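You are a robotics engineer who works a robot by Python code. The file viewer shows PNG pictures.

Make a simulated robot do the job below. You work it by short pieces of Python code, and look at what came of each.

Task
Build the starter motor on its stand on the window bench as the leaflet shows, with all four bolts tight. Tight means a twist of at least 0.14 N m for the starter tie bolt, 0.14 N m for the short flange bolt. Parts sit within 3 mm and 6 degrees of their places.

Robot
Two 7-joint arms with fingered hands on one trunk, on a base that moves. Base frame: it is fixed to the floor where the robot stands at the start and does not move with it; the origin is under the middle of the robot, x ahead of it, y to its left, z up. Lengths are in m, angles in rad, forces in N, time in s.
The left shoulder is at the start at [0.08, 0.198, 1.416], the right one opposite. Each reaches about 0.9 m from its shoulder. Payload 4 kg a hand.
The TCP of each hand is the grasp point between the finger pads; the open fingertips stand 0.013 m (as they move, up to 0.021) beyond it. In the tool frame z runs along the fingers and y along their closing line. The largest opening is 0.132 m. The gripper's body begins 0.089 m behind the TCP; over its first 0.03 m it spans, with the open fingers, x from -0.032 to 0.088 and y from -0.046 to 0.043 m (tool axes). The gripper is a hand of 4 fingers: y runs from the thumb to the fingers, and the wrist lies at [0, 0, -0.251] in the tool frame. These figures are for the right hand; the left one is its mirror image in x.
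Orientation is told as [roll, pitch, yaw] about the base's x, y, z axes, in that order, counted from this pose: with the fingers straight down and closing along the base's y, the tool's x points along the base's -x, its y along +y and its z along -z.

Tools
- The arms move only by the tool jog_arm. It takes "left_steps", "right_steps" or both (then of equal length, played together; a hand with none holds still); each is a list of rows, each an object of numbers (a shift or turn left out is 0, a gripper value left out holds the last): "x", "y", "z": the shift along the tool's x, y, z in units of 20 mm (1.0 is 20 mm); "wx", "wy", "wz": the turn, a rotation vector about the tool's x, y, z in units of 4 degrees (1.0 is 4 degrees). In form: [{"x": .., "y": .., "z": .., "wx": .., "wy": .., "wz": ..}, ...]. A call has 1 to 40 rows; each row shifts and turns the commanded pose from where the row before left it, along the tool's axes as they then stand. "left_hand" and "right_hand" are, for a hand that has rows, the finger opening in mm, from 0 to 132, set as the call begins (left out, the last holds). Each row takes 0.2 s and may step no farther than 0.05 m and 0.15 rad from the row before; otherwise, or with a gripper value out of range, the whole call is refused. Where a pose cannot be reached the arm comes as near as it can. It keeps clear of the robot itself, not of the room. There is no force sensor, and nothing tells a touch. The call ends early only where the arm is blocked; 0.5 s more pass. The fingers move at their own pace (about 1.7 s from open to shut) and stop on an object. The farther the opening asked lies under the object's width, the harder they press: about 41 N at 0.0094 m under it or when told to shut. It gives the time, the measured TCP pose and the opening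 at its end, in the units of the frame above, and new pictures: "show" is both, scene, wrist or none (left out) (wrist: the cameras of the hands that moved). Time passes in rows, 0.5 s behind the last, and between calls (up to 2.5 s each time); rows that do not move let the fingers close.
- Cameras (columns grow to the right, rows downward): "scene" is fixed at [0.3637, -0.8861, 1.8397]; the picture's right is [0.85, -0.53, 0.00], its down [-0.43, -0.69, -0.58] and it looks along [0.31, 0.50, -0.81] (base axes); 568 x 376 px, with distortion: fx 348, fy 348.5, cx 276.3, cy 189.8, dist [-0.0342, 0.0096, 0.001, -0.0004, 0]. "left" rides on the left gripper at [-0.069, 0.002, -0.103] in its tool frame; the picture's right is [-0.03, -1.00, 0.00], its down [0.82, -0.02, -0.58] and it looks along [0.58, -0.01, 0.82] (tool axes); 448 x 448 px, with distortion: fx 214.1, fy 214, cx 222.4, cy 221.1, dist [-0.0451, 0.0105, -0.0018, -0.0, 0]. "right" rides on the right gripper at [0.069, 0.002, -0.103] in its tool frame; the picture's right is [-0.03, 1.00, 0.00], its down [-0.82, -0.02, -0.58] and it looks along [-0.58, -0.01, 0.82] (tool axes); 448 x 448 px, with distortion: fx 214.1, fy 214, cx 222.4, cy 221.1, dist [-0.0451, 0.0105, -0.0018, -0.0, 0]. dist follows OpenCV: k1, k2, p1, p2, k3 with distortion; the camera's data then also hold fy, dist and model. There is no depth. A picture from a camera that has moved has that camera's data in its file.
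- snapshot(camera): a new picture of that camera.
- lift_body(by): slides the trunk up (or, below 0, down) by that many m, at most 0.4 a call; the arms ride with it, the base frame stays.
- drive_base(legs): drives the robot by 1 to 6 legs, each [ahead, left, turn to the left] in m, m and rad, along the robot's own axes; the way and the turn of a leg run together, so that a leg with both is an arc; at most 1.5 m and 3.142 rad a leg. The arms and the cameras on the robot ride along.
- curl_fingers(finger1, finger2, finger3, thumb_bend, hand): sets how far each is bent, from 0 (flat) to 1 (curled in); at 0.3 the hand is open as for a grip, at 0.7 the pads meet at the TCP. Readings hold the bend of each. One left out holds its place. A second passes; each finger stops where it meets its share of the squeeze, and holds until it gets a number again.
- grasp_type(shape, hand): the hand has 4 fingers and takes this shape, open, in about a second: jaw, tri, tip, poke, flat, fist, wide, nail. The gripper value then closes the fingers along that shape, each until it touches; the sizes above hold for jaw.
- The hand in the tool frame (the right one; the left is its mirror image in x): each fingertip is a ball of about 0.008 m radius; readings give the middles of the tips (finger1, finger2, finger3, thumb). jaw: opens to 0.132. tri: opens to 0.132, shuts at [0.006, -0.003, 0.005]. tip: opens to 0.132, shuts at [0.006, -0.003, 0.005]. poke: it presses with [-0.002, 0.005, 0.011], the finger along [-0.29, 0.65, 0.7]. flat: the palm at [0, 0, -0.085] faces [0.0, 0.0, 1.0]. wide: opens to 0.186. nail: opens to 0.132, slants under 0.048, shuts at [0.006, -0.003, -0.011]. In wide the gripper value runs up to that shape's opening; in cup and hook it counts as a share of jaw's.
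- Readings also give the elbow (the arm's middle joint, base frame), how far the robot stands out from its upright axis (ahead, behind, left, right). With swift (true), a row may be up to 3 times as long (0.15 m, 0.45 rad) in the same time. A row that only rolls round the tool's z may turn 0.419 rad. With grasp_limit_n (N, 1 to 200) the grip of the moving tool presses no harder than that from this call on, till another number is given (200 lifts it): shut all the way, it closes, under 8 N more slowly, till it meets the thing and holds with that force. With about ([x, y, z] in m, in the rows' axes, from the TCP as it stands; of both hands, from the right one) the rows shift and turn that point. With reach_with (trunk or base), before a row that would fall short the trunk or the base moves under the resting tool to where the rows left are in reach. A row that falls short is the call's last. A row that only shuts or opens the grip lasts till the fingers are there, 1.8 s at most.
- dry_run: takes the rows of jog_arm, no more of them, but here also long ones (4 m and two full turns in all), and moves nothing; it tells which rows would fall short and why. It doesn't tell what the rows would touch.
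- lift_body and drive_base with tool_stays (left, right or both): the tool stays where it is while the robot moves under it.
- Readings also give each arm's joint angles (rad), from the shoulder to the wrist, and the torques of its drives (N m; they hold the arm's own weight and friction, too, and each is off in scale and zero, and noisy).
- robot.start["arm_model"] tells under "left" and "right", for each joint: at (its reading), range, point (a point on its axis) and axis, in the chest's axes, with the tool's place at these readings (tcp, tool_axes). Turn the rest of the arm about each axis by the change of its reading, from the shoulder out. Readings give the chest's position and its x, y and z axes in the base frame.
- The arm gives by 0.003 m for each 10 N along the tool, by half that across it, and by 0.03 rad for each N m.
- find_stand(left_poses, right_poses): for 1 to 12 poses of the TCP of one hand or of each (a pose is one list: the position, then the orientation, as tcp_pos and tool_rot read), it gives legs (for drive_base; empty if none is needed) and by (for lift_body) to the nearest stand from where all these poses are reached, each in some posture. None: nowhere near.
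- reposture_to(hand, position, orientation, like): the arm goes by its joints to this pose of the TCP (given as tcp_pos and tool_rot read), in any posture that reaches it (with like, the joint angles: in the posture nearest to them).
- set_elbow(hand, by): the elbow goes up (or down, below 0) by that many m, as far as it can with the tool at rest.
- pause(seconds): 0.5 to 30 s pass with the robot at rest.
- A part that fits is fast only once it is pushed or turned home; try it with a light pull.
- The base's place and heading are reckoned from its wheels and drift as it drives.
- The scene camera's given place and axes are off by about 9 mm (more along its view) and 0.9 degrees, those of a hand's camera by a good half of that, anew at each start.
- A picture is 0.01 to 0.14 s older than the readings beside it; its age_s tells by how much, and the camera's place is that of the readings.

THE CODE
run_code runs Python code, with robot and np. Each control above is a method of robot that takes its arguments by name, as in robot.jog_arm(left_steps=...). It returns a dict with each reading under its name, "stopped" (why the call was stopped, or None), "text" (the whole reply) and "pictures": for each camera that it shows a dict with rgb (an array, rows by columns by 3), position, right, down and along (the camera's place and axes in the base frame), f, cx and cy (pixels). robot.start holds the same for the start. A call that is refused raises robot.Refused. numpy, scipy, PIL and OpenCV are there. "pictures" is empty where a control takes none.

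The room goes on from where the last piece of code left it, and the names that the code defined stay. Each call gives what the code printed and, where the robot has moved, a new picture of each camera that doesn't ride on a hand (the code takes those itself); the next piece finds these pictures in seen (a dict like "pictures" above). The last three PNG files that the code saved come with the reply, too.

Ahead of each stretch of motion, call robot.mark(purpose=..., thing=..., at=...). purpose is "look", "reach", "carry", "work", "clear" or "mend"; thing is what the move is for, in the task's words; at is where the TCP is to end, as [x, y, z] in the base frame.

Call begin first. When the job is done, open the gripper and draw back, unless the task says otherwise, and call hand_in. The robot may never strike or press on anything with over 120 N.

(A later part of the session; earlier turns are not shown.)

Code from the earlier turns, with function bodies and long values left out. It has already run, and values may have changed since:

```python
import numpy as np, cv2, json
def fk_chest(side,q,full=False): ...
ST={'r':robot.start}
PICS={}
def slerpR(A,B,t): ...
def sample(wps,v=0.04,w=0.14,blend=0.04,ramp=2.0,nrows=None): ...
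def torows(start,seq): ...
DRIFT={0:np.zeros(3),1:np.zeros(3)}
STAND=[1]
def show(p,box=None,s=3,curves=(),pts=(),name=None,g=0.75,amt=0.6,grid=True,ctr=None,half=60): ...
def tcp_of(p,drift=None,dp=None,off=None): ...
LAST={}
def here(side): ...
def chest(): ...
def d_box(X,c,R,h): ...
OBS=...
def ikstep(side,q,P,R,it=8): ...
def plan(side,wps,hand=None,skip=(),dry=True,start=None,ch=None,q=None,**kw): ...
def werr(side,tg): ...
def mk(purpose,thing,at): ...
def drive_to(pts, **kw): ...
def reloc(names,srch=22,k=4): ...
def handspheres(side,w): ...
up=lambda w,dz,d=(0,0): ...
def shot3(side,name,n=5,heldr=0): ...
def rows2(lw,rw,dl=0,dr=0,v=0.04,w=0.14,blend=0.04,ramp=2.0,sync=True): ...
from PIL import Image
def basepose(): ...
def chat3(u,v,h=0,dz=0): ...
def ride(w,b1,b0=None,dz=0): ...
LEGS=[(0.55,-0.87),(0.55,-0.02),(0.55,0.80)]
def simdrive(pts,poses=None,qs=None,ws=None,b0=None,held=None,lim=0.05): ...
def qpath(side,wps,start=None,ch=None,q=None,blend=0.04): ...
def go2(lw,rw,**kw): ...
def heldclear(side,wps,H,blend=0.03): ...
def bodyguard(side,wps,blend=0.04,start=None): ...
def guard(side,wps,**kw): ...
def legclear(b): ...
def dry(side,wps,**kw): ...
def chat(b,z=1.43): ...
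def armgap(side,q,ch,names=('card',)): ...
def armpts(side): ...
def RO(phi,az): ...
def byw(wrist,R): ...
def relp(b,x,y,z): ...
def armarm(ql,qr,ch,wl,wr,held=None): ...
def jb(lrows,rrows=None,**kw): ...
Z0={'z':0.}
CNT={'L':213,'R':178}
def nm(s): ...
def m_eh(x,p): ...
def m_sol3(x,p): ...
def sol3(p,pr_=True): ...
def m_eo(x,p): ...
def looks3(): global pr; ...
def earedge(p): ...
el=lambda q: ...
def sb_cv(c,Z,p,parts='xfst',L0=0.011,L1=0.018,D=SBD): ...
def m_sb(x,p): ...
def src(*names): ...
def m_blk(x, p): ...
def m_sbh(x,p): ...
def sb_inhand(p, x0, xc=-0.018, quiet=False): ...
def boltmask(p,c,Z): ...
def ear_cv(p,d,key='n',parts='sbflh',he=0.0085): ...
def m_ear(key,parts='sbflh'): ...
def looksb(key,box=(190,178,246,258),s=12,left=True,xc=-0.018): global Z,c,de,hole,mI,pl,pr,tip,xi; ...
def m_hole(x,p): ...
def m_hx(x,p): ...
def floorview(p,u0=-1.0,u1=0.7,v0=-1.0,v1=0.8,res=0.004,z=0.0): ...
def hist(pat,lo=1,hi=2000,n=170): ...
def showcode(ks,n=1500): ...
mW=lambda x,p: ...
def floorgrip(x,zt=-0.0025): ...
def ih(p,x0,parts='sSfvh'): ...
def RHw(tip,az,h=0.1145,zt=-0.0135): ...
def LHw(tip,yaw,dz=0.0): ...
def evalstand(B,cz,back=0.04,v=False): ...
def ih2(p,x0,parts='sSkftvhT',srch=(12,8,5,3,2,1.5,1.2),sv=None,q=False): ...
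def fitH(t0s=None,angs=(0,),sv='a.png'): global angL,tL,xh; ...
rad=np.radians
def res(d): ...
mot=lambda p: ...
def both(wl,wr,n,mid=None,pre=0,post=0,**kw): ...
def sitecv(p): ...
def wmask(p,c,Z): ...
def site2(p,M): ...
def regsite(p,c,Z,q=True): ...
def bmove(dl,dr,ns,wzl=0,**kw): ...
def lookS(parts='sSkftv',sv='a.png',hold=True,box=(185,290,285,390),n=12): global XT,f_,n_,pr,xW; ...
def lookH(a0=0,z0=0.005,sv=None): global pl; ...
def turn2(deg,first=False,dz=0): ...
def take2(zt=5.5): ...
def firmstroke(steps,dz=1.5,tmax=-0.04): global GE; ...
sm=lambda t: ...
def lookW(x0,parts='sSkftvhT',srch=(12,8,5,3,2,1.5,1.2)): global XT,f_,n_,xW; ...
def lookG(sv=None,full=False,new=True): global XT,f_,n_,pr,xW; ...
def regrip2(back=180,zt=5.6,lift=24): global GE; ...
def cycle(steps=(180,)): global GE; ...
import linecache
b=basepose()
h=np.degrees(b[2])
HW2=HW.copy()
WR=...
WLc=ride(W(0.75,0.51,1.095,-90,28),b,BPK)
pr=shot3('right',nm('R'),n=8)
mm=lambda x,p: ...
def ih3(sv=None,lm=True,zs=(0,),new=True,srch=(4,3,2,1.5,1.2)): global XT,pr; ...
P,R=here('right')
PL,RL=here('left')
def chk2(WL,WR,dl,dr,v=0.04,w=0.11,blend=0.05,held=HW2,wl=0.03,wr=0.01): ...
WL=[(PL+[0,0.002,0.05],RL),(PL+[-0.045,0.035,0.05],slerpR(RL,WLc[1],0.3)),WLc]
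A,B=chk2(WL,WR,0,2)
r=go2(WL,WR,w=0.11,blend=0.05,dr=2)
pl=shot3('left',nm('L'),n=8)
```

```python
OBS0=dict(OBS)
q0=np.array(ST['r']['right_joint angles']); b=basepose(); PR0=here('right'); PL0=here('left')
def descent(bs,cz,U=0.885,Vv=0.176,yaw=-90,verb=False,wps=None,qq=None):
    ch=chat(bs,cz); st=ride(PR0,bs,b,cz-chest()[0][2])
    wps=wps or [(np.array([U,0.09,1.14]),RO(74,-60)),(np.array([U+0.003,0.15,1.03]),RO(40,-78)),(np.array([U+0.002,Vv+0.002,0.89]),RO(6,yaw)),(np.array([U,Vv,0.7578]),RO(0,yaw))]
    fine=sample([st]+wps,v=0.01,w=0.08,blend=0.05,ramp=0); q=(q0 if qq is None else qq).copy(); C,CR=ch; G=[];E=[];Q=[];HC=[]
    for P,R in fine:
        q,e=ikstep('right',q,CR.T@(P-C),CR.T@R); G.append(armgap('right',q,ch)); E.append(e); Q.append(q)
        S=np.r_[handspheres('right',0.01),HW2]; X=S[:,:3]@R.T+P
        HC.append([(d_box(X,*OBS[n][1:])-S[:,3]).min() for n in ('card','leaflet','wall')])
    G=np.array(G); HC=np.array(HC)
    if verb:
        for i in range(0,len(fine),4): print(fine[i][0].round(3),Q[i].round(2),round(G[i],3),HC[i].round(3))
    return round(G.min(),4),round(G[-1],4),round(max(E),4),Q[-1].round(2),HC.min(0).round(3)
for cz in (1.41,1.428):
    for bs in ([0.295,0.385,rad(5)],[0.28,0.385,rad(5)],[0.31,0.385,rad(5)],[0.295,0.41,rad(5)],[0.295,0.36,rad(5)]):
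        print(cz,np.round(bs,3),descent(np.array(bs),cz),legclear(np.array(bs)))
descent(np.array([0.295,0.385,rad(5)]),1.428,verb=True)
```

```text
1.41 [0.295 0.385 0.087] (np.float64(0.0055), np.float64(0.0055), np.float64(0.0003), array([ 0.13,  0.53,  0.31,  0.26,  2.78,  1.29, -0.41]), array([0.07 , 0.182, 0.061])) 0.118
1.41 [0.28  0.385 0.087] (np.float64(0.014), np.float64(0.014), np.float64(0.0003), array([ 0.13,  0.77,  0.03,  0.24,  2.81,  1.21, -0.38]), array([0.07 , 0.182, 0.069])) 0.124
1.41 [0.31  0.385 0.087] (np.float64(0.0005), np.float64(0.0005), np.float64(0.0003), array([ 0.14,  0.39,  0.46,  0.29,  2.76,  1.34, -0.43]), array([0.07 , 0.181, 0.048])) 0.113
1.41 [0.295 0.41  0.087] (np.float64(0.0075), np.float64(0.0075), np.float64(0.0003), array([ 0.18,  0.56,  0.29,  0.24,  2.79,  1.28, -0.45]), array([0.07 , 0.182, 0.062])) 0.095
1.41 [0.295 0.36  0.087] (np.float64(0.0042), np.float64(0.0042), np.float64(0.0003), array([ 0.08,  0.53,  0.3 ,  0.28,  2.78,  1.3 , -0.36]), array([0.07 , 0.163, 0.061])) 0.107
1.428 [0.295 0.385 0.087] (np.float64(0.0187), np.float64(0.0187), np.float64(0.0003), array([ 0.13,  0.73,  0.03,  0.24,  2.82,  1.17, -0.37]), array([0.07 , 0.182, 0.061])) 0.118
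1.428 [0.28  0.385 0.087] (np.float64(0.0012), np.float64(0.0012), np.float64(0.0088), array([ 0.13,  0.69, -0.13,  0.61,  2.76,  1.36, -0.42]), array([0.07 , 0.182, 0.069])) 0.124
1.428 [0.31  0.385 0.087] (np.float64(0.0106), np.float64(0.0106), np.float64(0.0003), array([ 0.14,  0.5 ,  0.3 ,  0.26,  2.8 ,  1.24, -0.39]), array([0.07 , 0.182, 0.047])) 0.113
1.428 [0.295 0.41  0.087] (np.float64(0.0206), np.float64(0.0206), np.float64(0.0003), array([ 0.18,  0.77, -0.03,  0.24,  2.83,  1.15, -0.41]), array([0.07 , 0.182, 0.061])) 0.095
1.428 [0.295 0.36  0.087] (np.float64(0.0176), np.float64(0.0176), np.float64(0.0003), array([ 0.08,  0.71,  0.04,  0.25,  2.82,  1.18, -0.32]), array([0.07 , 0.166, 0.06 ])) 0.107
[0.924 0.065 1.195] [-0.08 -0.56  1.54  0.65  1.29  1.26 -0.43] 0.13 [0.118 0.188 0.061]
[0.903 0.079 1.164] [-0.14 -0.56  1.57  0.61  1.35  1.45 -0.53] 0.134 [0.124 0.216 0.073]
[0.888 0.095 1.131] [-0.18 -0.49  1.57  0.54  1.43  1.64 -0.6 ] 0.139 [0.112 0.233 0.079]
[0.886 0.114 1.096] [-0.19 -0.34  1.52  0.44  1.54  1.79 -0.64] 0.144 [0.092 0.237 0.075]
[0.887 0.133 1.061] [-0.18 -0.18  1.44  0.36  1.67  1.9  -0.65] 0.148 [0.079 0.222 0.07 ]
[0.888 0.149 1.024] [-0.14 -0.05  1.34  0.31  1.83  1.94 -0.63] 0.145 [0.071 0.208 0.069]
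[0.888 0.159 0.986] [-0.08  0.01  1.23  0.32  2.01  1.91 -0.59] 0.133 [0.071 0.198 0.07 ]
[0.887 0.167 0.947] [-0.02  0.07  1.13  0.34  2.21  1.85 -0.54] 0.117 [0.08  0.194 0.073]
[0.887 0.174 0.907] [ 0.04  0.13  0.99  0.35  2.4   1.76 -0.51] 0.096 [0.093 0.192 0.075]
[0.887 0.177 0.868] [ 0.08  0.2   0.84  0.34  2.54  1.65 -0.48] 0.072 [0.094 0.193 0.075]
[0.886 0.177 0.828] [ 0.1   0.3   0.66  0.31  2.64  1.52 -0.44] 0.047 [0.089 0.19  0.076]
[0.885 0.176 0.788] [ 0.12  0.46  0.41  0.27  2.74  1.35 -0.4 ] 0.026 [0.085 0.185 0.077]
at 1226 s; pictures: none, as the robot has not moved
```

```python
for n in ('R141','R142','R143','R146','R147','R148','R149','R152','R153','R154','R155'):
    if n in PICS:
        p=PICS[n]; P,R=tcp_of(p); q=np.array(p['q']); Pc,Rc=fk_chest('right',q); CR=R@Rc.T; C=P-CR@Pc
        print(n,p['t'],P.round(4),q.round(2),'chest',C.round(3),'gap',round(armgap('right',q,(C,CR)),4))
for U in (0.885,0.893):
    for cz in (1.41,1.428):
        for bs in ([0.295,0.40,rad(5)],[0.305,0.40,rad(5)],[0.315,0.40,rad(5)]):
            print(U,cz,np.round(bs,3),descent(np.array(bs),cz,U=U),legclear(np.array(bs)))
print(ST['r']['trunk travel left (down, up)'])
```

```text
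R141 501.9 [0.8622 0.1959 1.0867] [ 0.09  0.14  1.14  0.69  2.09  2.58 -1.05] chest [0.275 0.382 1.433] gap 0.1907
R142 504.1 [0.8622 0.1957 0.8128] [ 0.08  0.4   0.29  0.67  2.65  1.62 -0.47] chest [0.275 0.38  1.426] gap 0.0179
R143 507.4 [0.8601 0.1991 0.7746] [ 0.08  0.49  0.38  0.24  2.78  1.31 -0.35] chest [0.274 0.38  1.422] gap 0.0069
R146 512.3 [0.8622 0.1987 0.7788] [ 0.08  0.46  0.42  0.27  2.76  1.35 -0.36] chest [0.273 0.38  1.418] gap 0.0078
R147 515.2 [0.8601 0.1792 0.803 ] [ 0.12  0.4   0.54  0.29  2.72  1.48 -0.45] chest [0.275 0.379 1.42 ] gap 0.0242
R148 519.4 [0.859  0.1766 0.7661] [ 0.12  0.56  0.29  0.27  2.76  1.34 -0.38] chest [0.274 0.379 1.414] gap 0.0035
R149 521.7 [0.859  0.1757 0.7576] [ 0.12  0.64  0.17  0.26  2.78  1.28 -0.36] chest [0.274 0.379 1.414] gap 0.0018
R152 524.8 [0.8585 0.1769 0.7686] [ 0.12  0.54  0.25  0.36  2.74  1.4  -0.4 ] chest [0.273 0.377 1.413] gap 0.0009
R153 528.9 [0.9015 0.0634 1.1854] [-0.08 -0.47  1.24  0.96  1.31  1.24 -0.52] chest [0.274 0.379 1.416] gap 0.1097
R154 535.8 [ 0.7981 -0.7724  1.1858] [-0.08 -0.47  1.24  0.96  1.31  1.24 -0.52] chest [ 0.103 -0.674  1.416] gap 0.5212
R155 540.6 [ 0.5945 -0.4627  1.1382] [ 0.12 -0.46  1.07  0.98  2.02 -1.51  0.47] chest [ 0.1   -0.67   1.433] gap 0.5744
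0.885 1.41 [0.295 0.4   0.087] (np.float64(0.0066), np.float64(0.0066), np.float64(0.0003), array([ 0.16,  0.55,  0.3 ,  0.25,  2.78,  1.28, -0.43]), array([0.07 , 0.182, 0.062])) 0.104
0.885 1.41 [0.305 0.4   0.087] (np.float64(0.0031), np.float64(0.0031), np.float64(0.0003), array([ 0.17,  0.44,  0.41,  0.26,  2.77,  1.32, -0.45]), array([0.07 , 0.182, 0.053])) 0.101
0.885 1.41 [0.315 0.4   0.087] (np.float64(0.0), np.float64(0.0), np.float64(0.0003), array([ 0.17,  0.35,  0.49,  0.29,  2.76,  1.35, -0.46]), array([0.07 , 0.182, 0.043])) 0.097
0.885 1.428 [0.295 0.4   0.087] (np.float64(0.0198), np.float64(0.0198), np.float64(0.0003), array([ 0.16,  0.75, -0.  ,  0.24,  2.83,  1.16, -0.39]), array([0.07 , 0.182, 0.061])) 0.104
0.885 1.428 [0.305 0.4   0.087] (np.float64(0.0138), np.float64(0.0138), np.float64(0.0003), array([ 0.17,  0.57,  0.23,  0.23,  2.81,  1.22, -0.41]), array([0.07 , 0.182, 0.052])) 0.101
0.885 1.428 [0.315 0.4   0.087] (np.float64(0.0099), np.float64(0.0099), np.float64(0.0003), array([ 0.17,  0.46,  0.35,  0.25,  2.79,  1.25, -0.43]), array([0.07 , 0.182, 0.043])) 0.097
0.893 1.41 [0.295 0.4   0.087] (np.float64(0.0149), np.float64(0.0149), np.float64(0.0003), array([ 0.16,  0.65,  0.18,  0.23,  2.8 ,  1.25, -0.42]), array([0.078, 0.182, 0.061])) 0.104
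0.893 1.41 [0.305 0.4   0.087] (np.float64(0.0104), np.float64(0.0104), np.float64(0.0003), array([ 0.16,  0.52,  0.32,  0.25,  2.78,  1.29, -0.44]), array([0.078, 0.182, 0.052])) 0.101
0.893 1.41 [0.315 0.4   0.087] (np.float64(0.0064), np.float64(0.0064), np.float64(0.0003), array([ 0.17,  0.42,  0.43,  0.27,  2.77,  1.32, -0.45]), array([0.078, 0.182, 0.043])) 0.097
0.893 1.428 [0.295 0.4   0.087] (np.float64(0.0089), np.float64(0.0089), np.float64(0.0046), array([ 0.16,  0.65, -0.  ,  0.47,  2.78,  1.31, -0.44]), array([0.078, 0.182, 0.06 ])) 0.104
0.893 1.428 [0.305 0.4   0.087] (np.float64(0.0228), np.float64(0.0228), np.float64(0.0003), array([ 0.16,  0.7 ,  0.06,  0.23,  2.82,  1.17, -0.4 ]), array([0.078, 0.182, 0.051])) 0.101
0.893 1.428 [0.315 0.4   0.087] (np.float64(0.0174), np.float64(0.0174), np.float64(0.0003), array([ 0.17,  0.55,  0.26,  0.24,  2.8 ,  1.22, -0.42]), array([0.078, 0.182, 0.042])) 0.097
[-0.832, 0.008]
at 1226 s; pictures: none, as the robot has not moved
```

```python
BS=np.array([0.295,0.395,rad(5)])
route=[(0.20,-0.36,rad(3)),(0.205,0.17,0),tuple(BS)]
simdrive(route,held={'right':HW2},lim=0.12)
print(chat3(*b)[0],chest()[0],armpts('left').round(3),armpts('right').round(3))
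print(LEGS, [legclear(np.array(p)) for p in route]); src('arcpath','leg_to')
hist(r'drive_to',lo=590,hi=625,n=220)
```

```text
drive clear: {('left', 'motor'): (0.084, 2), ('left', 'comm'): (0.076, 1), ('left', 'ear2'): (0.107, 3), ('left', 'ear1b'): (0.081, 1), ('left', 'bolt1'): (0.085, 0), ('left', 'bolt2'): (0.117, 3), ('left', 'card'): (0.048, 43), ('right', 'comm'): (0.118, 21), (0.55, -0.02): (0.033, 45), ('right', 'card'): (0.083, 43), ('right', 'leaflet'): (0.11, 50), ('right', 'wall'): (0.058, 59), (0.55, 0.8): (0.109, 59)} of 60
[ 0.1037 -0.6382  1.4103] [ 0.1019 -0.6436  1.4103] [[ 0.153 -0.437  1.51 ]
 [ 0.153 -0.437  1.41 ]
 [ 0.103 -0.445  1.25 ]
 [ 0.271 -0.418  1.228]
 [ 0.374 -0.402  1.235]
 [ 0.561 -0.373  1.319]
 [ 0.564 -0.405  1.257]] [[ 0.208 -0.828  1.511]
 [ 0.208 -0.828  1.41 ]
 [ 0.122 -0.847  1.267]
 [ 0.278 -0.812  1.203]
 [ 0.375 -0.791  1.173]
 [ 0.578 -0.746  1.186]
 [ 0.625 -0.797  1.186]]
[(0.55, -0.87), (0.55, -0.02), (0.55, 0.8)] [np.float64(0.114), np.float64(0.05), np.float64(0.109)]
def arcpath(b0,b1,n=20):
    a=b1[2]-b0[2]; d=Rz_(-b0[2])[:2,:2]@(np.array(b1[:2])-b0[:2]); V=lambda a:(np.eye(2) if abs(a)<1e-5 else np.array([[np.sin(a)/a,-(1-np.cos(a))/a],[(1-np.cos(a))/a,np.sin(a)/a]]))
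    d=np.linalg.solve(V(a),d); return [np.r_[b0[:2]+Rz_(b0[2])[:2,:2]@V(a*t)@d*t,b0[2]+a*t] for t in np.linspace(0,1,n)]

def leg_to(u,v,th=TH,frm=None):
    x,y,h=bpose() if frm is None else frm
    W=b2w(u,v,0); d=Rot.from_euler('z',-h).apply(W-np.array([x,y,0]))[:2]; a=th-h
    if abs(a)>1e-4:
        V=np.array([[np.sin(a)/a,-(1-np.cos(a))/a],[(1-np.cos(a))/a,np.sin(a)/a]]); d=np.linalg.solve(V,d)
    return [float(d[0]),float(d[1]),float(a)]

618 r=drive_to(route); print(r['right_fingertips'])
at 1226 s; pictures: none, as the robot has not moved
```

```python
route=[(0.185,0.20,rad(1)),tuple(BS)]
bb=simdrive(route,held={'right':HW2},lim=0.09)
assert min(v[0] for v in bb.values())>0.04
mk('carry','socket wrench',ride(here('right'),np.array(route[0]))[0])
r=drive_to(route[:1]); print(r['text'].split('\n')[0],r['t'],basepose())
ih3('a.png',lm=False,zs=(-0.002,0,0.002))
pl=shot3('left',nm('L'),n=8); show(pl,s=2,name='b.png');
```

```text
drive clear: {('left', 'motor'): (0.084, 0), ('left', 'comm'): (0.078, 0), ('left', 'ear1b'): (0.081, 0), ('left', 'bolt1'): (0.085, 0), ('right', 'ear2'): (0.089, 11), ('left', 'card'): (0.06, 21), (0.55, -0.02): (0.056, 25), ('right', 'card'): (0.06, 19), ('right', 'wall'): (0.058, 39)} of 40
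stand 20 chest [0.1949 0.1968 1.412 ] heading 0.097
t: 1231.1 1231.1 [0.1899 0.1936 0.0077]
Traceback (most recent call last):
  File "code192", line 2, in shot3
    p=shot2(side,name,n,heldr); p['mask']=np.where(fingmask(p,3)>0,0,p['mask']).astype(np.uint8); return p
  File "code68", line 15, in shot2
    p=shot(side,name,n); p['mask']=pinchmask(p)
  File "code25", line 9, in shot
    name=name or f'{side[0]}{len(PICS)}'; PICS[name]=p; p['name']=name; fuse(p); LAST[side]=p
                                                                        ~~~~^^^
  File "code24", line 5, in fuse
    s=p['side']; Rcam=Rc(p)@HE[s][1].T; Pc=p['position']-Rcam@HE[s][0]
                      ~~^^^
TypeError: 'numpy.ndarray' object is not callable
at 1231 s; pictures: scene
```

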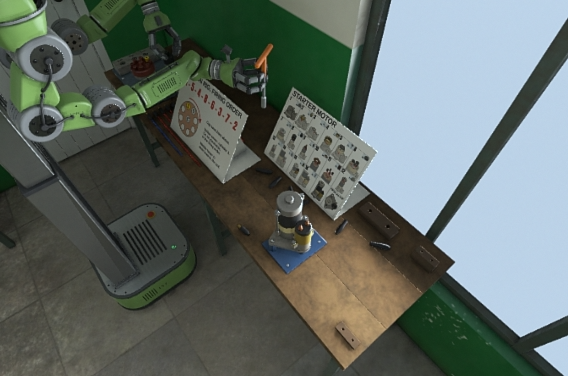

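```python
L_=linecache.cache['code3'][2]; i=[k for k,l in enumerate(L_) if l.startswith('def Rc(p)')][0]; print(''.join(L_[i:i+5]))
j=i+1
while L_[j].startswith((' ','\t')): j+=1
exec(''.join(L_[i:j]))
PICS.pop('R%d'%CNT['R'],None)
ih3('a.png',lm=False,zs=(-0.002,0,0.002))
pl=shot3('left',nm('L'),n=8); show(pl,s=2,name='b.png');
```

```text
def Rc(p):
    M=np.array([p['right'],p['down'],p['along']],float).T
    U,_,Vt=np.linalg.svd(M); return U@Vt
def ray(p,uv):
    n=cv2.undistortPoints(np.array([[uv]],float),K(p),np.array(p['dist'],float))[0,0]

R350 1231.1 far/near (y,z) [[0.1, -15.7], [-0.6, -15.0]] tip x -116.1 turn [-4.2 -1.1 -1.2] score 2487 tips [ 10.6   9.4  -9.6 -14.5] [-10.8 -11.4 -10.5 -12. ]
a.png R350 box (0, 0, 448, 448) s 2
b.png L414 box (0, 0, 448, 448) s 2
at 1231 s; pictures: a.png, b.png
```

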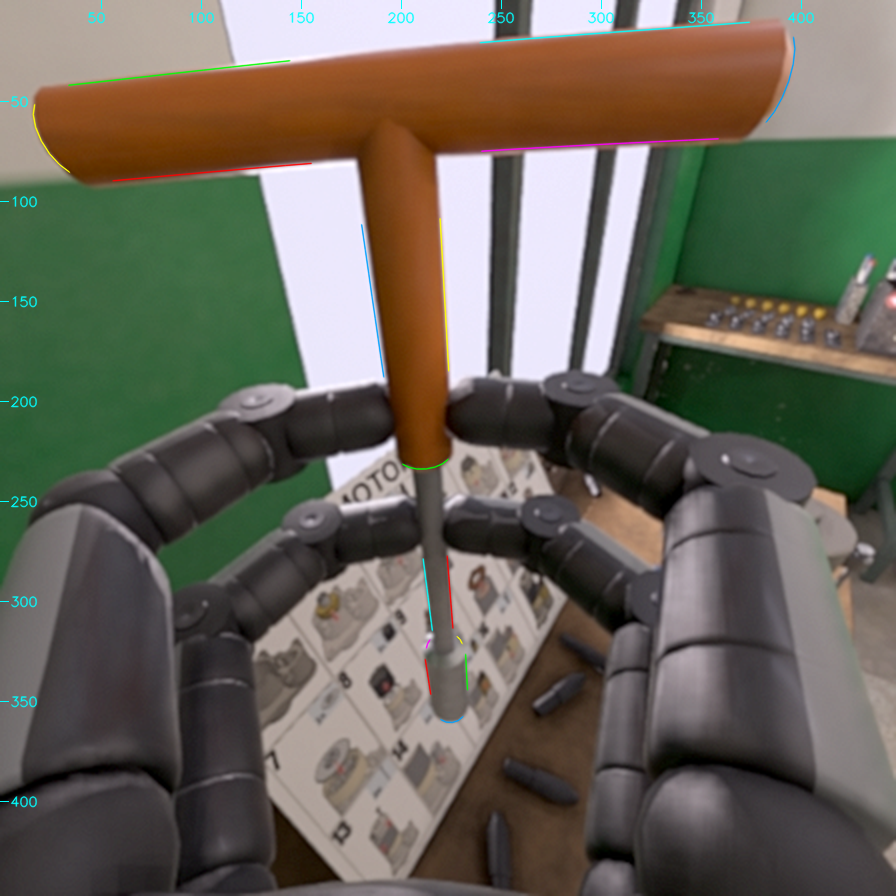

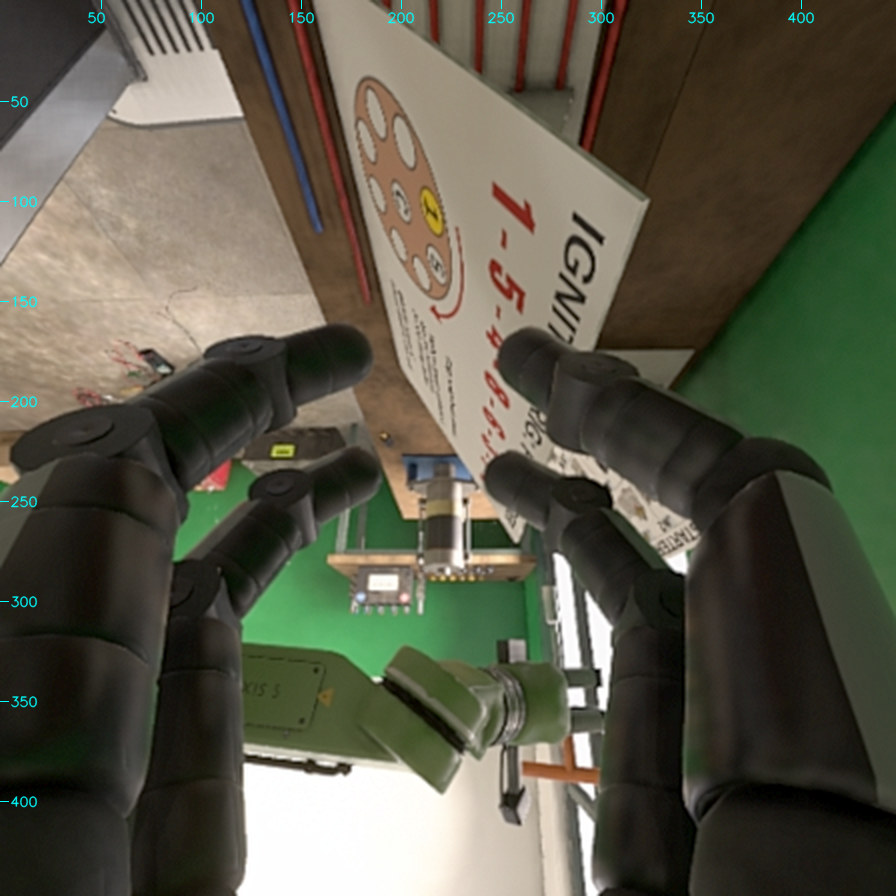

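```python
def boxface(n):
    c,Rb,hh=OBS[n][1:]; return np.array([c+Rb[:,1]*hh[1]*a+Rb[:,2]*hh[2]*b_ for a,b_ in ((-1,-1),(1,-1),(1,1),(-1,1),(-1,-1))])
def densify(c,n=12): return np.concatenate([np.linspace(a,b_,n) for a,b_ in zip(c[:-1],c[1:])])
CUR=[densify(boxface('card')),densify(boxface('leaflet')),np.linspace([0.5,-0.9,0.76],[0.5,0.5,0.76],40),np.linspace([1.03,-0.9,0.76],[1.03,0.5,0.76],40)]
show(pl,s=2,curves=CUR,name='a.png',g=0.6); show(pr,s=2,curves=CUR[1:2],name='b.png',g=0.6)
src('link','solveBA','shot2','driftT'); print(DRIFT[STAND[0]])
```

```text
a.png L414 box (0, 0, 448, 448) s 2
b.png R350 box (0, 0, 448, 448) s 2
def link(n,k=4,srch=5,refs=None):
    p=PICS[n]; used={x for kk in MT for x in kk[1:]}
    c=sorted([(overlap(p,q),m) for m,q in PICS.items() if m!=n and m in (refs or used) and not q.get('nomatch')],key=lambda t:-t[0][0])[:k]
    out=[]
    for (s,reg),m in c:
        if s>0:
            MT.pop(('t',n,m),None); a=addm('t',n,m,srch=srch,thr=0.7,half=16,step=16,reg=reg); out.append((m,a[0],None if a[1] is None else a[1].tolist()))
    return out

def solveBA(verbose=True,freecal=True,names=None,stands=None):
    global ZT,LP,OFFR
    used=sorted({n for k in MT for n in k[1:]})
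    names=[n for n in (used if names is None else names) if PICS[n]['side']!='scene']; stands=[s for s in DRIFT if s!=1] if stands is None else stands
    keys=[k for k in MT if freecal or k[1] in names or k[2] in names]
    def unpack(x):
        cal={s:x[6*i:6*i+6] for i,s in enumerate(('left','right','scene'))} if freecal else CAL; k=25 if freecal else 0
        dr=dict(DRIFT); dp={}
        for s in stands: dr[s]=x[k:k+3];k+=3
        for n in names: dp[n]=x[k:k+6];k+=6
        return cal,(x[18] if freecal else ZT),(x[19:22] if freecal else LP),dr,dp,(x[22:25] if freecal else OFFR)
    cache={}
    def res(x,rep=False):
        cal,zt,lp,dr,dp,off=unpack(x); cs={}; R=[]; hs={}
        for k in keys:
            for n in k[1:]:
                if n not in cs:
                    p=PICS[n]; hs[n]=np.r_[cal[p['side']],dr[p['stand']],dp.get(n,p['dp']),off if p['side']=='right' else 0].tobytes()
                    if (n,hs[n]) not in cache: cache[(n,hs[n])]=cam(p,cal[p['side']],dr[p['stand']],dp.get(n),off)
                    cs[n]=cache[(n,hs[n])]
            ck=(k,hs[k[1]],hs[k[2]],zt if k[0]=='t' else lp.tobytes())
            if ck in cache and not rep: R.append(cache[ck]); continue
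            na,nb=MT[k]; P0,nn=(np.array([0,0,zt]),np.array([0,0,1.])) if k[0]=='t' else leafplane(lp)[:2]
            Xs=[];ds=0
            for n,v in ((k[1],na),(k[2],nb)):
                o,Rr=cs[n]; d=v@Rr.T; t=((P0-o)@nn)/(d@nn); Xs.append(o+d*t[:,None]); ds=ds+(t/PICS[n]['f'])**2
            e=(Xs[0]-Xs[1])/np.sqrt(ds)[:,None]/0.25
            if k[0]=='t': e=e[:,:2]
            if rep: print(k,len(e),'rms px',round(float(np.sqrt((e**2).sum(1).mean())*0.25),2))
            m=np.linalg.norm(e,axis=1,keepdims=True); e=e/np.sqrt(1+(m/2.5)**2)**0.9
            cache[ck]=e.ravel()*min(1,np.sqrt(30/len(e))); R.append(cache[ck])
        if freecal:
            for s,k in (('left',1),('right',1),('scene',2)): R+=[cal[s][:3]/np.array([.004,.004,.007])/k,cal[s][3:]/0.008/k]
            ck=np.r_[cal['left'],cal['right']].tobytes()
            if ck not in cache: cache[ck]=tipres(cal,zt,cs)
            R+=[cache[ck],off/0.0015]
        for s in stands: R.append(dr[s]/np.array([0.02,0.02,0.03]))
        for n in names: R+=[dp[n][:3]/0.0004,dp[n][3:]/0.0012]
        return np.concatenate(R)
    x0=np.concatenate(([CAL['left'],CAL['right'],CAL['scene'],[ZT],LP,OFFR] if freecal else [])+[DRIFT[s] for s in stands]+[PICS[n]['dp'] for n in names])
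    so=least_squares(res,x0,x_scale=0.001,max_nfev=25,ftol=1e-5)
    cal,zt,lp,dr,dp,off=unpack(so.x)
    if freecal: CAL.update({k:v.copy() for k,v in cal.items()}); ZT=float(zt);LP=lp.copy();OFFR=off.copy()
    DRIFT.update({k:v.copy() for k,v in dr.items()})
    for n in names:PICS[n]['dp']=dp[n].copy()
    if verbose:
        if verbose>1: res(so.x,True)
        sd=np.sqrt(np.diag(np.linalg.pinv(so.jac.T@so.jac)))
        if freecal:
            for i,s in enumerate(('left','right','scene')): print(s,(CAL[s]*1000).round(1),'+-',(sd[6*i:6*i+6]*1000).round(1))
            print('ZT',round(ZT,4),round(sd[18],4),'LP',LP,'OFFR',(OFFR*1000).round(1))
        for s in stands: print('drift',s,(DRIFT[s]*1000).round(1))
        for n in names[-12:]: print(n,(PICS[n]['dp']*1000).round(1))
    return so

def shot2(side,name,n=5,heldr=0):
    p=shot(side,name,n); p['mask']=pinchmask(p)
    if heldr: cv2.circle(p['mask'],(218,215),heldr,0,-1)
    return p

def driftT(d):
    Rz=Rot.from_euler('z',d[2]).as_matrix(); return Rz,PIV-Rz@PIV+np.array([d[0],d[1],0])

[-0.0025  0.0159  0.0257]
at 1231 s; pictures: a.png, b.png
```

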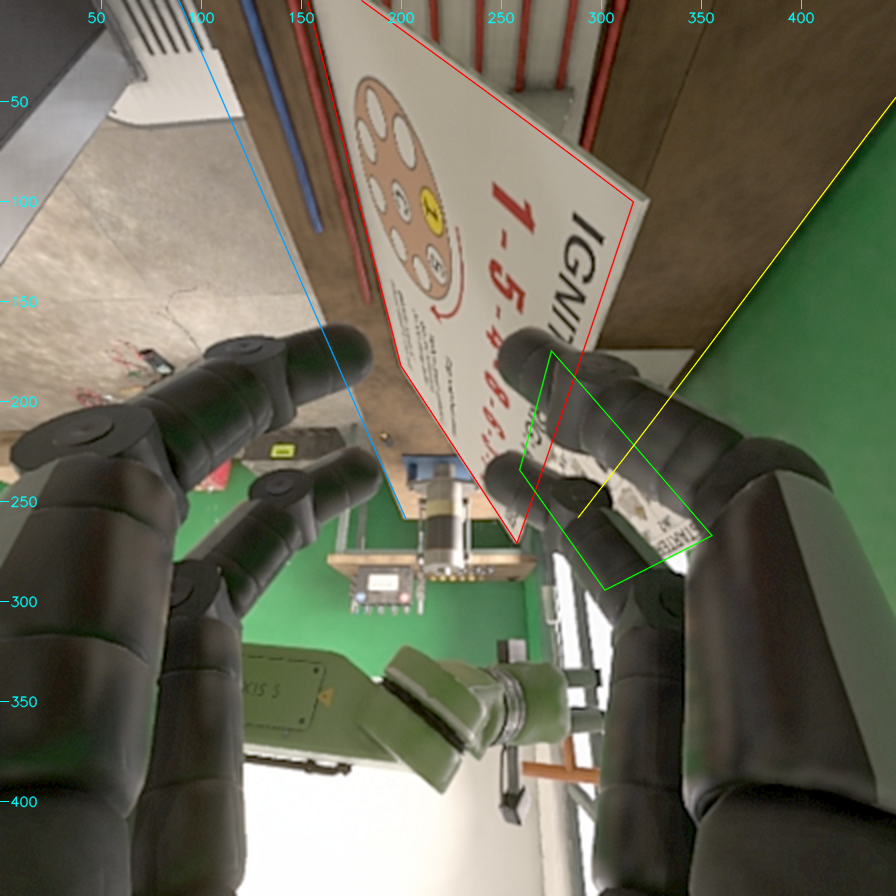

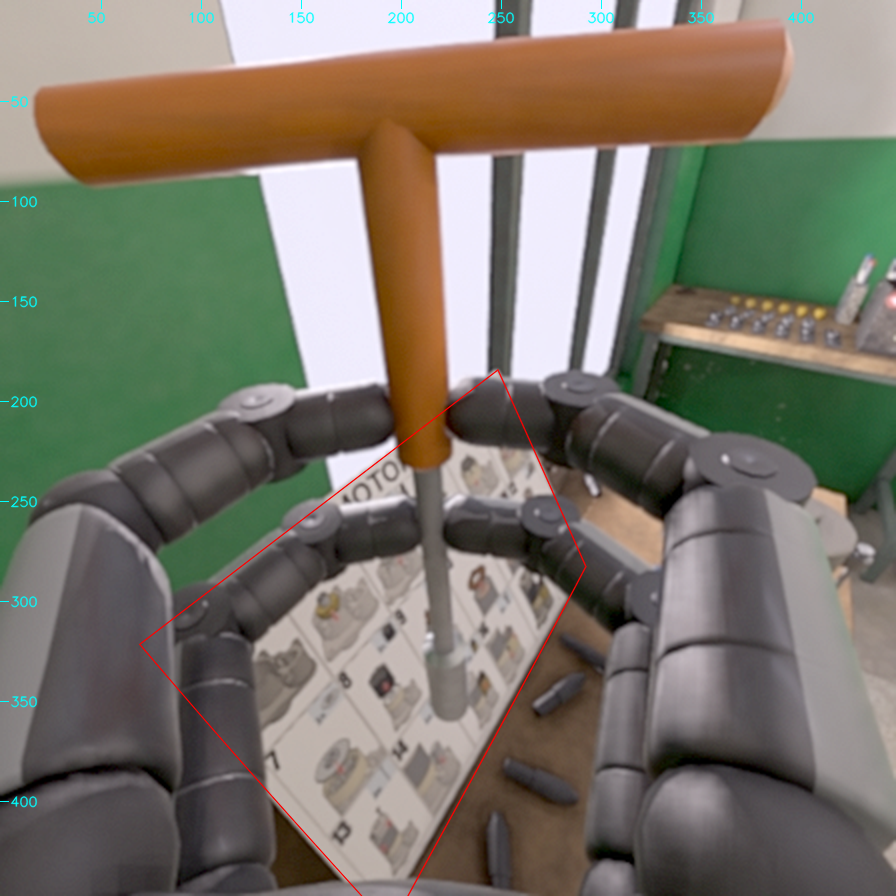

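```python
route=[(0.297,0.395,rad(5))]
bb=simdrive(route,held={'right':HW2},lim=0.09)
assert min(v[0] for v in bb.values())>0.04
mk('carry','socket wrench',[0.888,0.176,0.758])
r=drive_to(route); print(r['text'].split('\n')[0],r['t'],basepose())
ih3(None,lm=False,zs=(-0.002,0,0.002))
pl=shot3('left',nm('L'),n=8)
show(pl,s=2,curves=CUR,name='a.png',g=0.6); show(pr,s=2,curves=CUR[1:],name='b.png',g=0.6);
```

```text
drive clear: {('left', 'card'): (0.056, 1), ('right', 'card'): (0.065, 1), (0.55, -0.02): (0.051, 5), ('right', 'wall'): (0.055, 19)} of 20
stand 21 chest [0.3049 0.403  1.4115] heading 0.179
t: 1233.4 1233.4 [0.2989 0.4001 0.0897]
R351 1233.4 far/near (y,z) [[0.8, -15.6], [0.2, -15.0]] tip x -116.1 turn [-1.7 -0.9 -1. ] score 2007 tips [ 10.6   9.4  -9.6 -12.6] [-10.8 -11.4 -10.5 -11.1]
a.png L415 box (0, 0, 448, 448) s 2
b.png R351 box (0, 0, 448, 448) s 2
at 1233 s; pictures: scene, a.png, b.png
```

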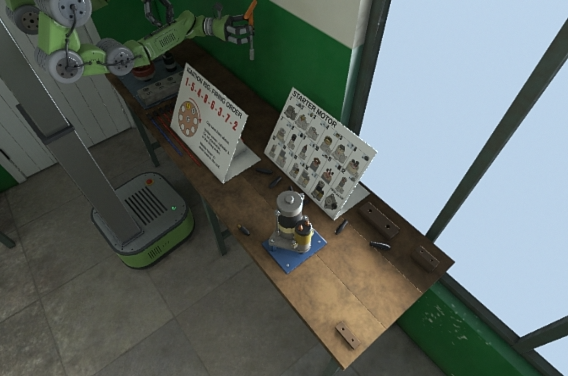

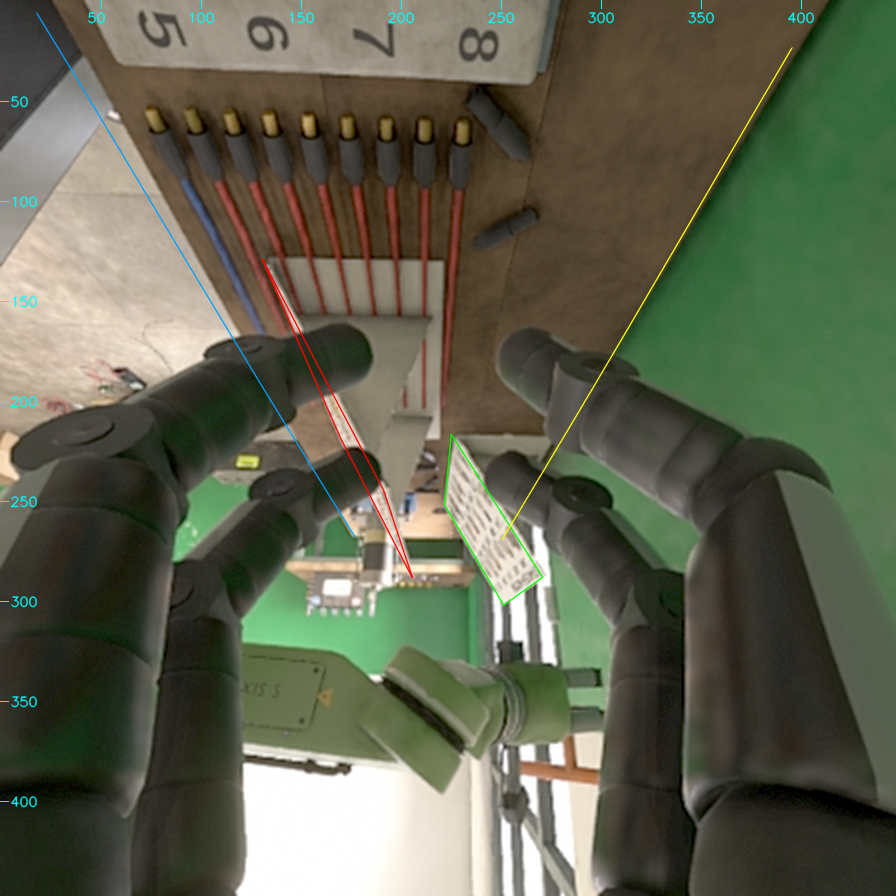

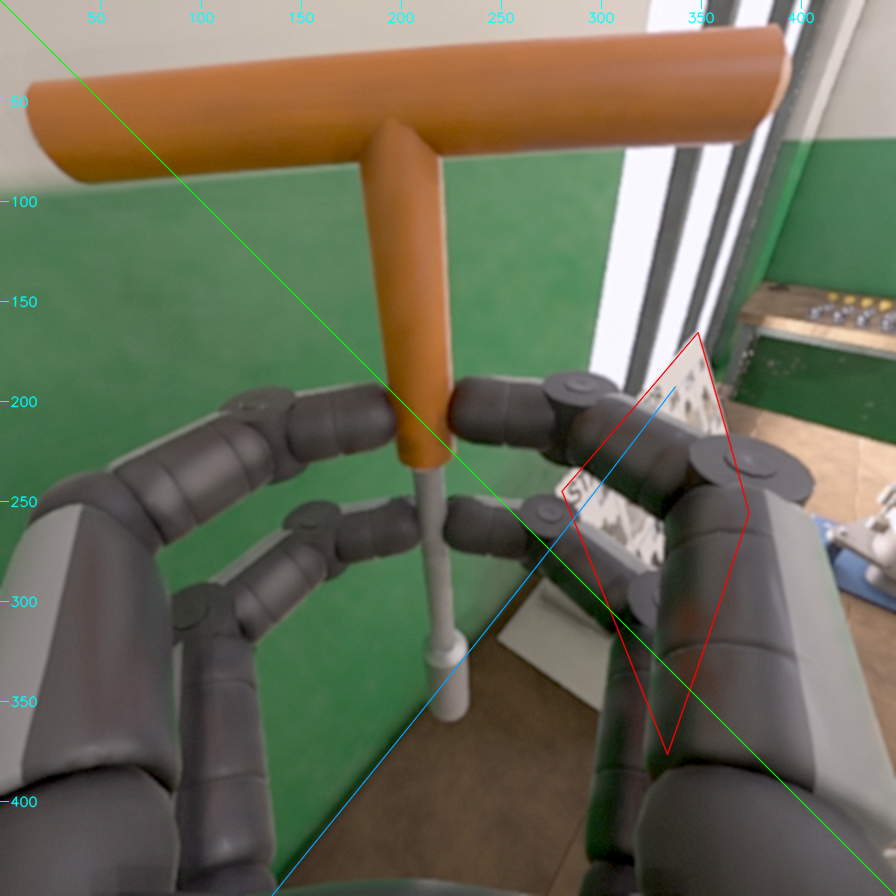

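```python
d_before=DRIFT[STAND[0]].copy()
try:
    reloc([pl['name']],srch=14)
except Exception as e: print('ERR',e)
print(d_before,DRIFT[STAND[0]],basepose(),chest()[0])
print(tcp_of(PICS['L185'])[0],tcp_of(pl)[0])
Image.fromarray(np.hstack([show(PICS['L185'],box=(60,0,400,340),s=3,g=0.6,curves=CUR[:2],pts=[[0.8625,0.293,0.765],[0.8625,0.102,0.769]]),show(pl,box=(60,0,400,340),s=3,g=0.6,curves=CUR[:2],pts=[[0.8625,0.293,0.765],[0.8625,0.102,0.769]])])[:, :2000]).save('a.png')
```

```text
L415 [('L5', 31, [-6.6, -5.7]), ('L80', 52, [-7.1, -5.6]), ('L185', 121, [-6.8, -5.6]), ('S0', 0, None)]
L415 [('L5', 29, [0.3, -0.1]), ('L80', 56, [-0.2, -0.1]), ('L185', 140, [-0.0, 0.0]), ('L52', 0, None)]
drift 21 [-2.9  8.8 33.7]
L415 [-0.   0.   0.4 -0.8 -1.5  0. ]
[-0.0025  0.0159  0.0257] [-0.0029  0.0088  0.0337] [0.2907 0.3903 0.0977] [0.2968 0.3933 1.4115]
[0.7476 0.5058 1.0963] [0.7709 0.523  1.0949]
at 1233 s; pictures: a.png
```

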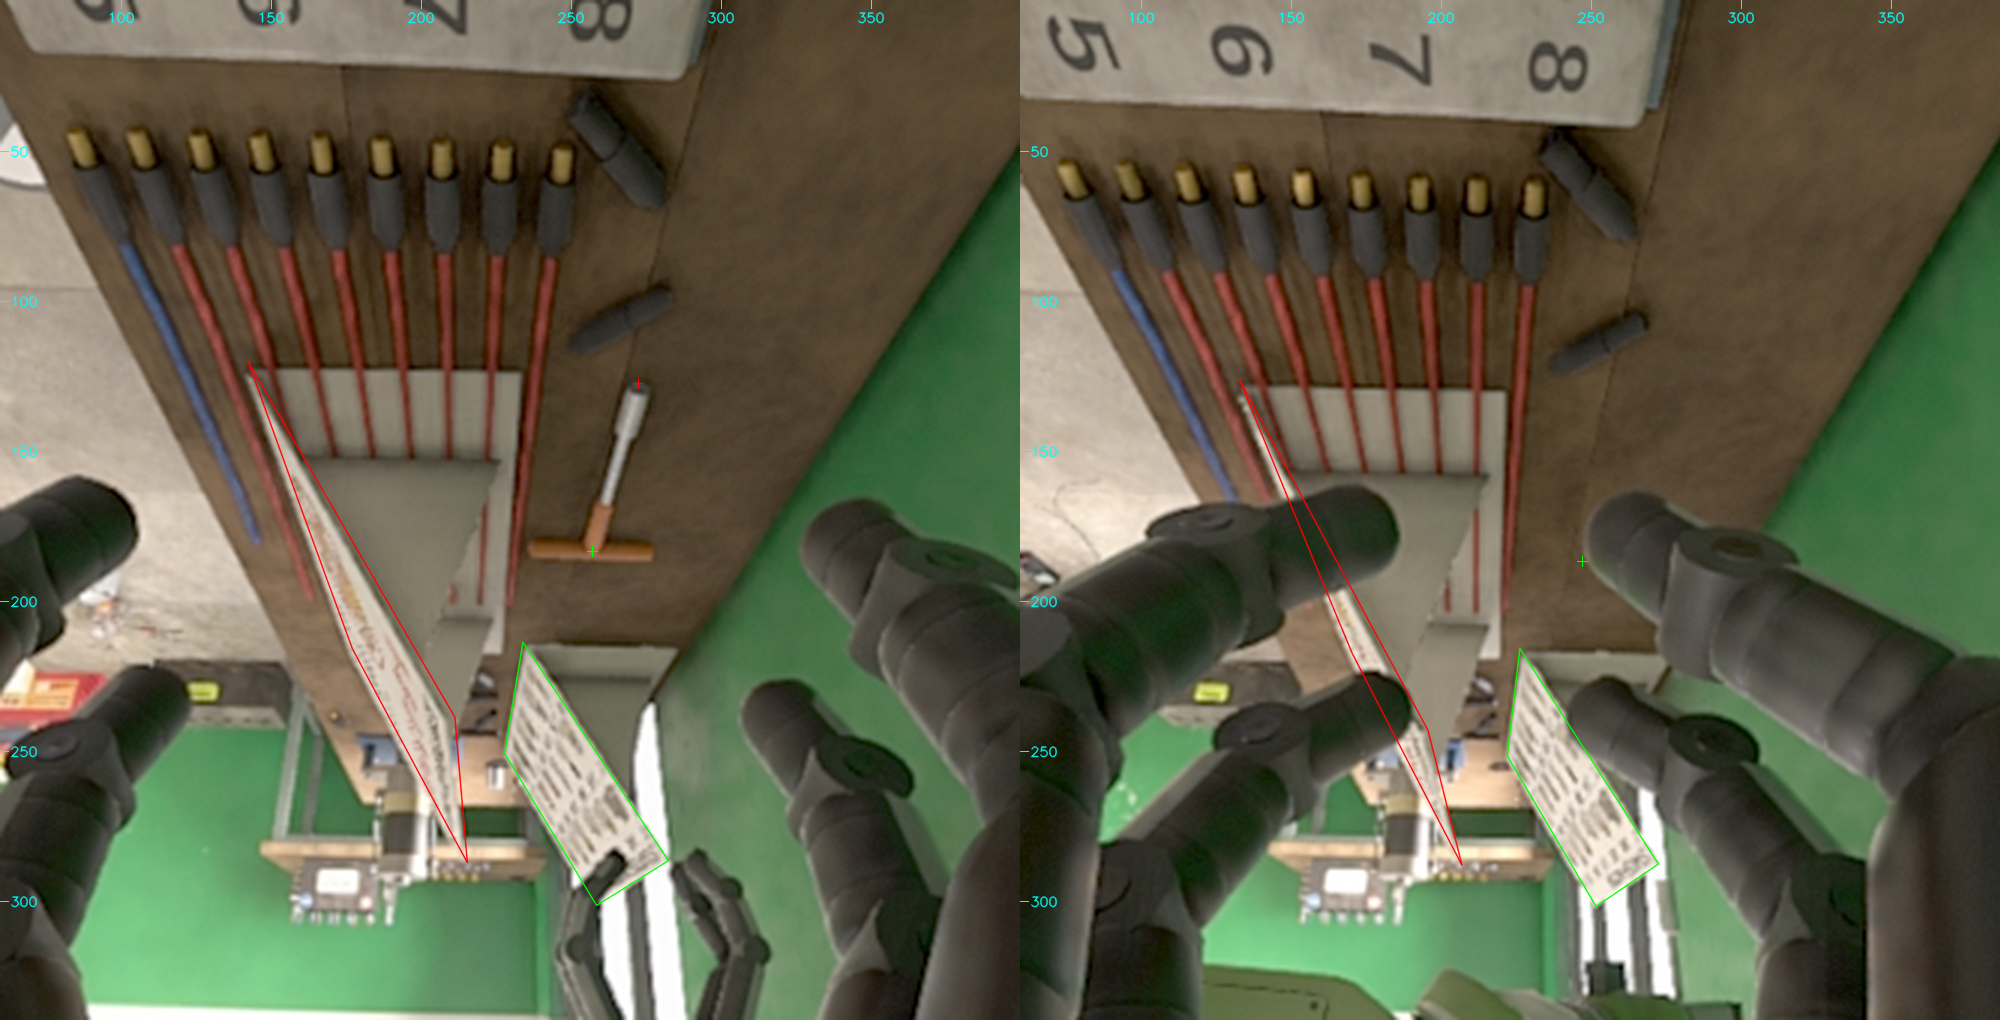

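```python
LAST.clear(); b=basepose(); PR0=here('right'); q0=np.array(ST['r']['right_joint angles']); print(PR0[0],q0)
UU=0.886
WD_=[(np.array([0.895,0.10,1.135]),RO(72,-62)),(np.array([UU+0.004,0.15,1.03]),RO(40,-78)),(np.array([UU+0.002,0.177,0.89]),RO(6,-90)),(np.array([UU,0.177,0.7578]),RO(0,-90))]
ch=chest(); fine=sample([PR0]+WD_,v=0.01,w=0.08,blend=0.05,ramp=0); Q=qpath('right',WD_,blend=0.05)
for i in list(range(0,len(fine),5))+[len(fine)-1]:
    P,R=fine[i]; S=np.r_[handspheres('right',0.01),HW2]; X=S[:,:3]@R.T+P
    print(P.round(3),Q[i].round(2),'armgap',round(armgap('right',Q[i],ch),3),[round(float((d_box(X,*OBS[n][1:])-S[:,3]).min()),3) for n in ('card','leaflet','wall','bench')],armarm(np.array(ST['r']['left_joint angles']),Q[i],ch,0.13,0.01,HW2))
print(dry('right',WD_,w=0.11,blend=0.05),guard('right',WD_,blend=0.05))
```

```text
[0.9298 0.0746 1.1843] [-0.079 -0.548  1.527  0.651  1.269  1.229 -0.41 ]
[0.925 0.078 1.177] [-0.09 -0.54  1.54  0.63  1.3   1.29 -0.45] armgap 0.115 [0.104, 0.198, 0.059, 0.297] 0.174
[0.901 0.098 1.138] [-0.16 -0.45  1.57  0.53  1.4   1.62 -0.63] armgap 0.133 [0.124, 0.233, 0.068, 0.266] 0.156
[0.893 0.119 1.095] [-0.17 -0.28  1.53  0.42  1.53  1.83 -0.69] armgap 0.142 [0.097, 0.238, 0.068, 0.237] 0.144
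[0.891 0.14  1.05 ] [-0.14 -0.11  1.43  0.33  1.7   1.95 -0.69] armgap 0.144 [0.079, 0.217, 0.066, 0.211] 0.151
[0.89  0.155 1.003] [-0.08 -0.01  1.31  0.32  1.91  1.96 -0.65] armgap 0.135 [0.072, 0.201, 0.067, 0.185] 0.173
[0.889 0.165 0.954] [-0.01  0.05  1.18  0.34  2.15  1.9  -0.6 ] armgap 0.116 [0.079, 0.193, 0.071, 0.159] 0.201
[0.888 0.173 0.906] [ 0.07  0.12  1.03  0.35  2.39  1.81 -0.55] armgap 0.091 [0.094, 0.192, 0.074, 0.132] 0.229
[0.887 0.177 0.857] [ 0.11  0.21  0.85  0.34  2.55  1.67 -0.51] armgap 0.06 [0.095, 0.192, 0.075, 0.095] 0.246
[0.887 0.177 0.807] [ 0.13  0.33  0.63  0.31  2.66  1.5  -0.46] armgap 0.029 [0.088, 0.187, 0.075, 0.049] 0.256
[0.886 0.177 0.758] [ 0.15  0.57  0.26  0.25  2.79  1.27 -0.41] armgap 0.008 [0.082, 0.183, 0.076, 0.001] 0.262
[0.886 0.177 0.758] [ 0.15  0.57  0.26  0.25  2.79  1.27 -0.41] armgap 0.008 [0.082, 0.183, 0.076, 0.001] 0.262
every row is in reach 0.098
at 1233 s; pictures: scene
```

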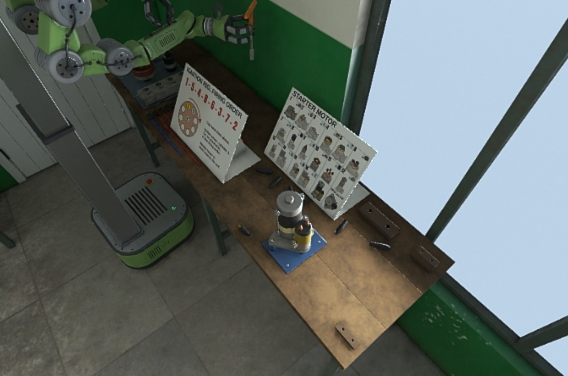

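```python
mk('carry','socket wrench',[UU,0.177,0.758])
W1=WD_[:3]+[(np.array([UU+0.001,0.177,0.805]),RO(0,-90))]
bodyguard('right',W1,0.05)
st=here('right'); rows=torows(st,sample([st]+W1,v=0.04,w=0.11,blend=0.05)); print(len(rows))
r=jb([Z0]*len(rows),rows,left_hand=132); print(r['text'].split('\n')[0],werr('right',W1[-1]),r['right_joint angles'],chest()[0],'gap',round(armgap('right',np.array(r['right_joint angles']),chest()),4))
ih3(None,lm=False,zs=(-0.002,0,0.002))
pl=shot3('left',nm('L'),n=8)
show(pl,box=(100,80,340,400),s=4,curves=CUR[:1],name='a.png',g=0.6,pts=[[0.8625,0.293,0.765],[0.8625,0.102,0.769]]); show(pr,s=2,name='b.png',g=0.6,pts=[[0.8625,0.293,0.765],[0.8625,0.102,0.769]]);
```

```text
19
t: 1238.5 (array([ 1.2, -2.1, -1. ]), array([ 0.42, -0.14,  0.08])) [0.148, 0.318, 0.635, 0.342, 2.7, 1.534, -0.506] [0.2962 0.3906 1.403 ] gap 0.0254
R352 1238.5 far/near (y,z) [[0.4, -15.7], [-0.3, -15.1]] tip x -116.5 turn [-3.9 -0.9 -1. ] score 1875 tips [ 10.6   9.2  -9.6 -14.9] [-10.8 -11.8 -10.5 -12.2]
a.png L416 box (100, 80, 340, 400) s 4
b.png R352 box (0, 0, 448, 448) s 2
at 1238 s; pictures: scene, a.png, b.png
```

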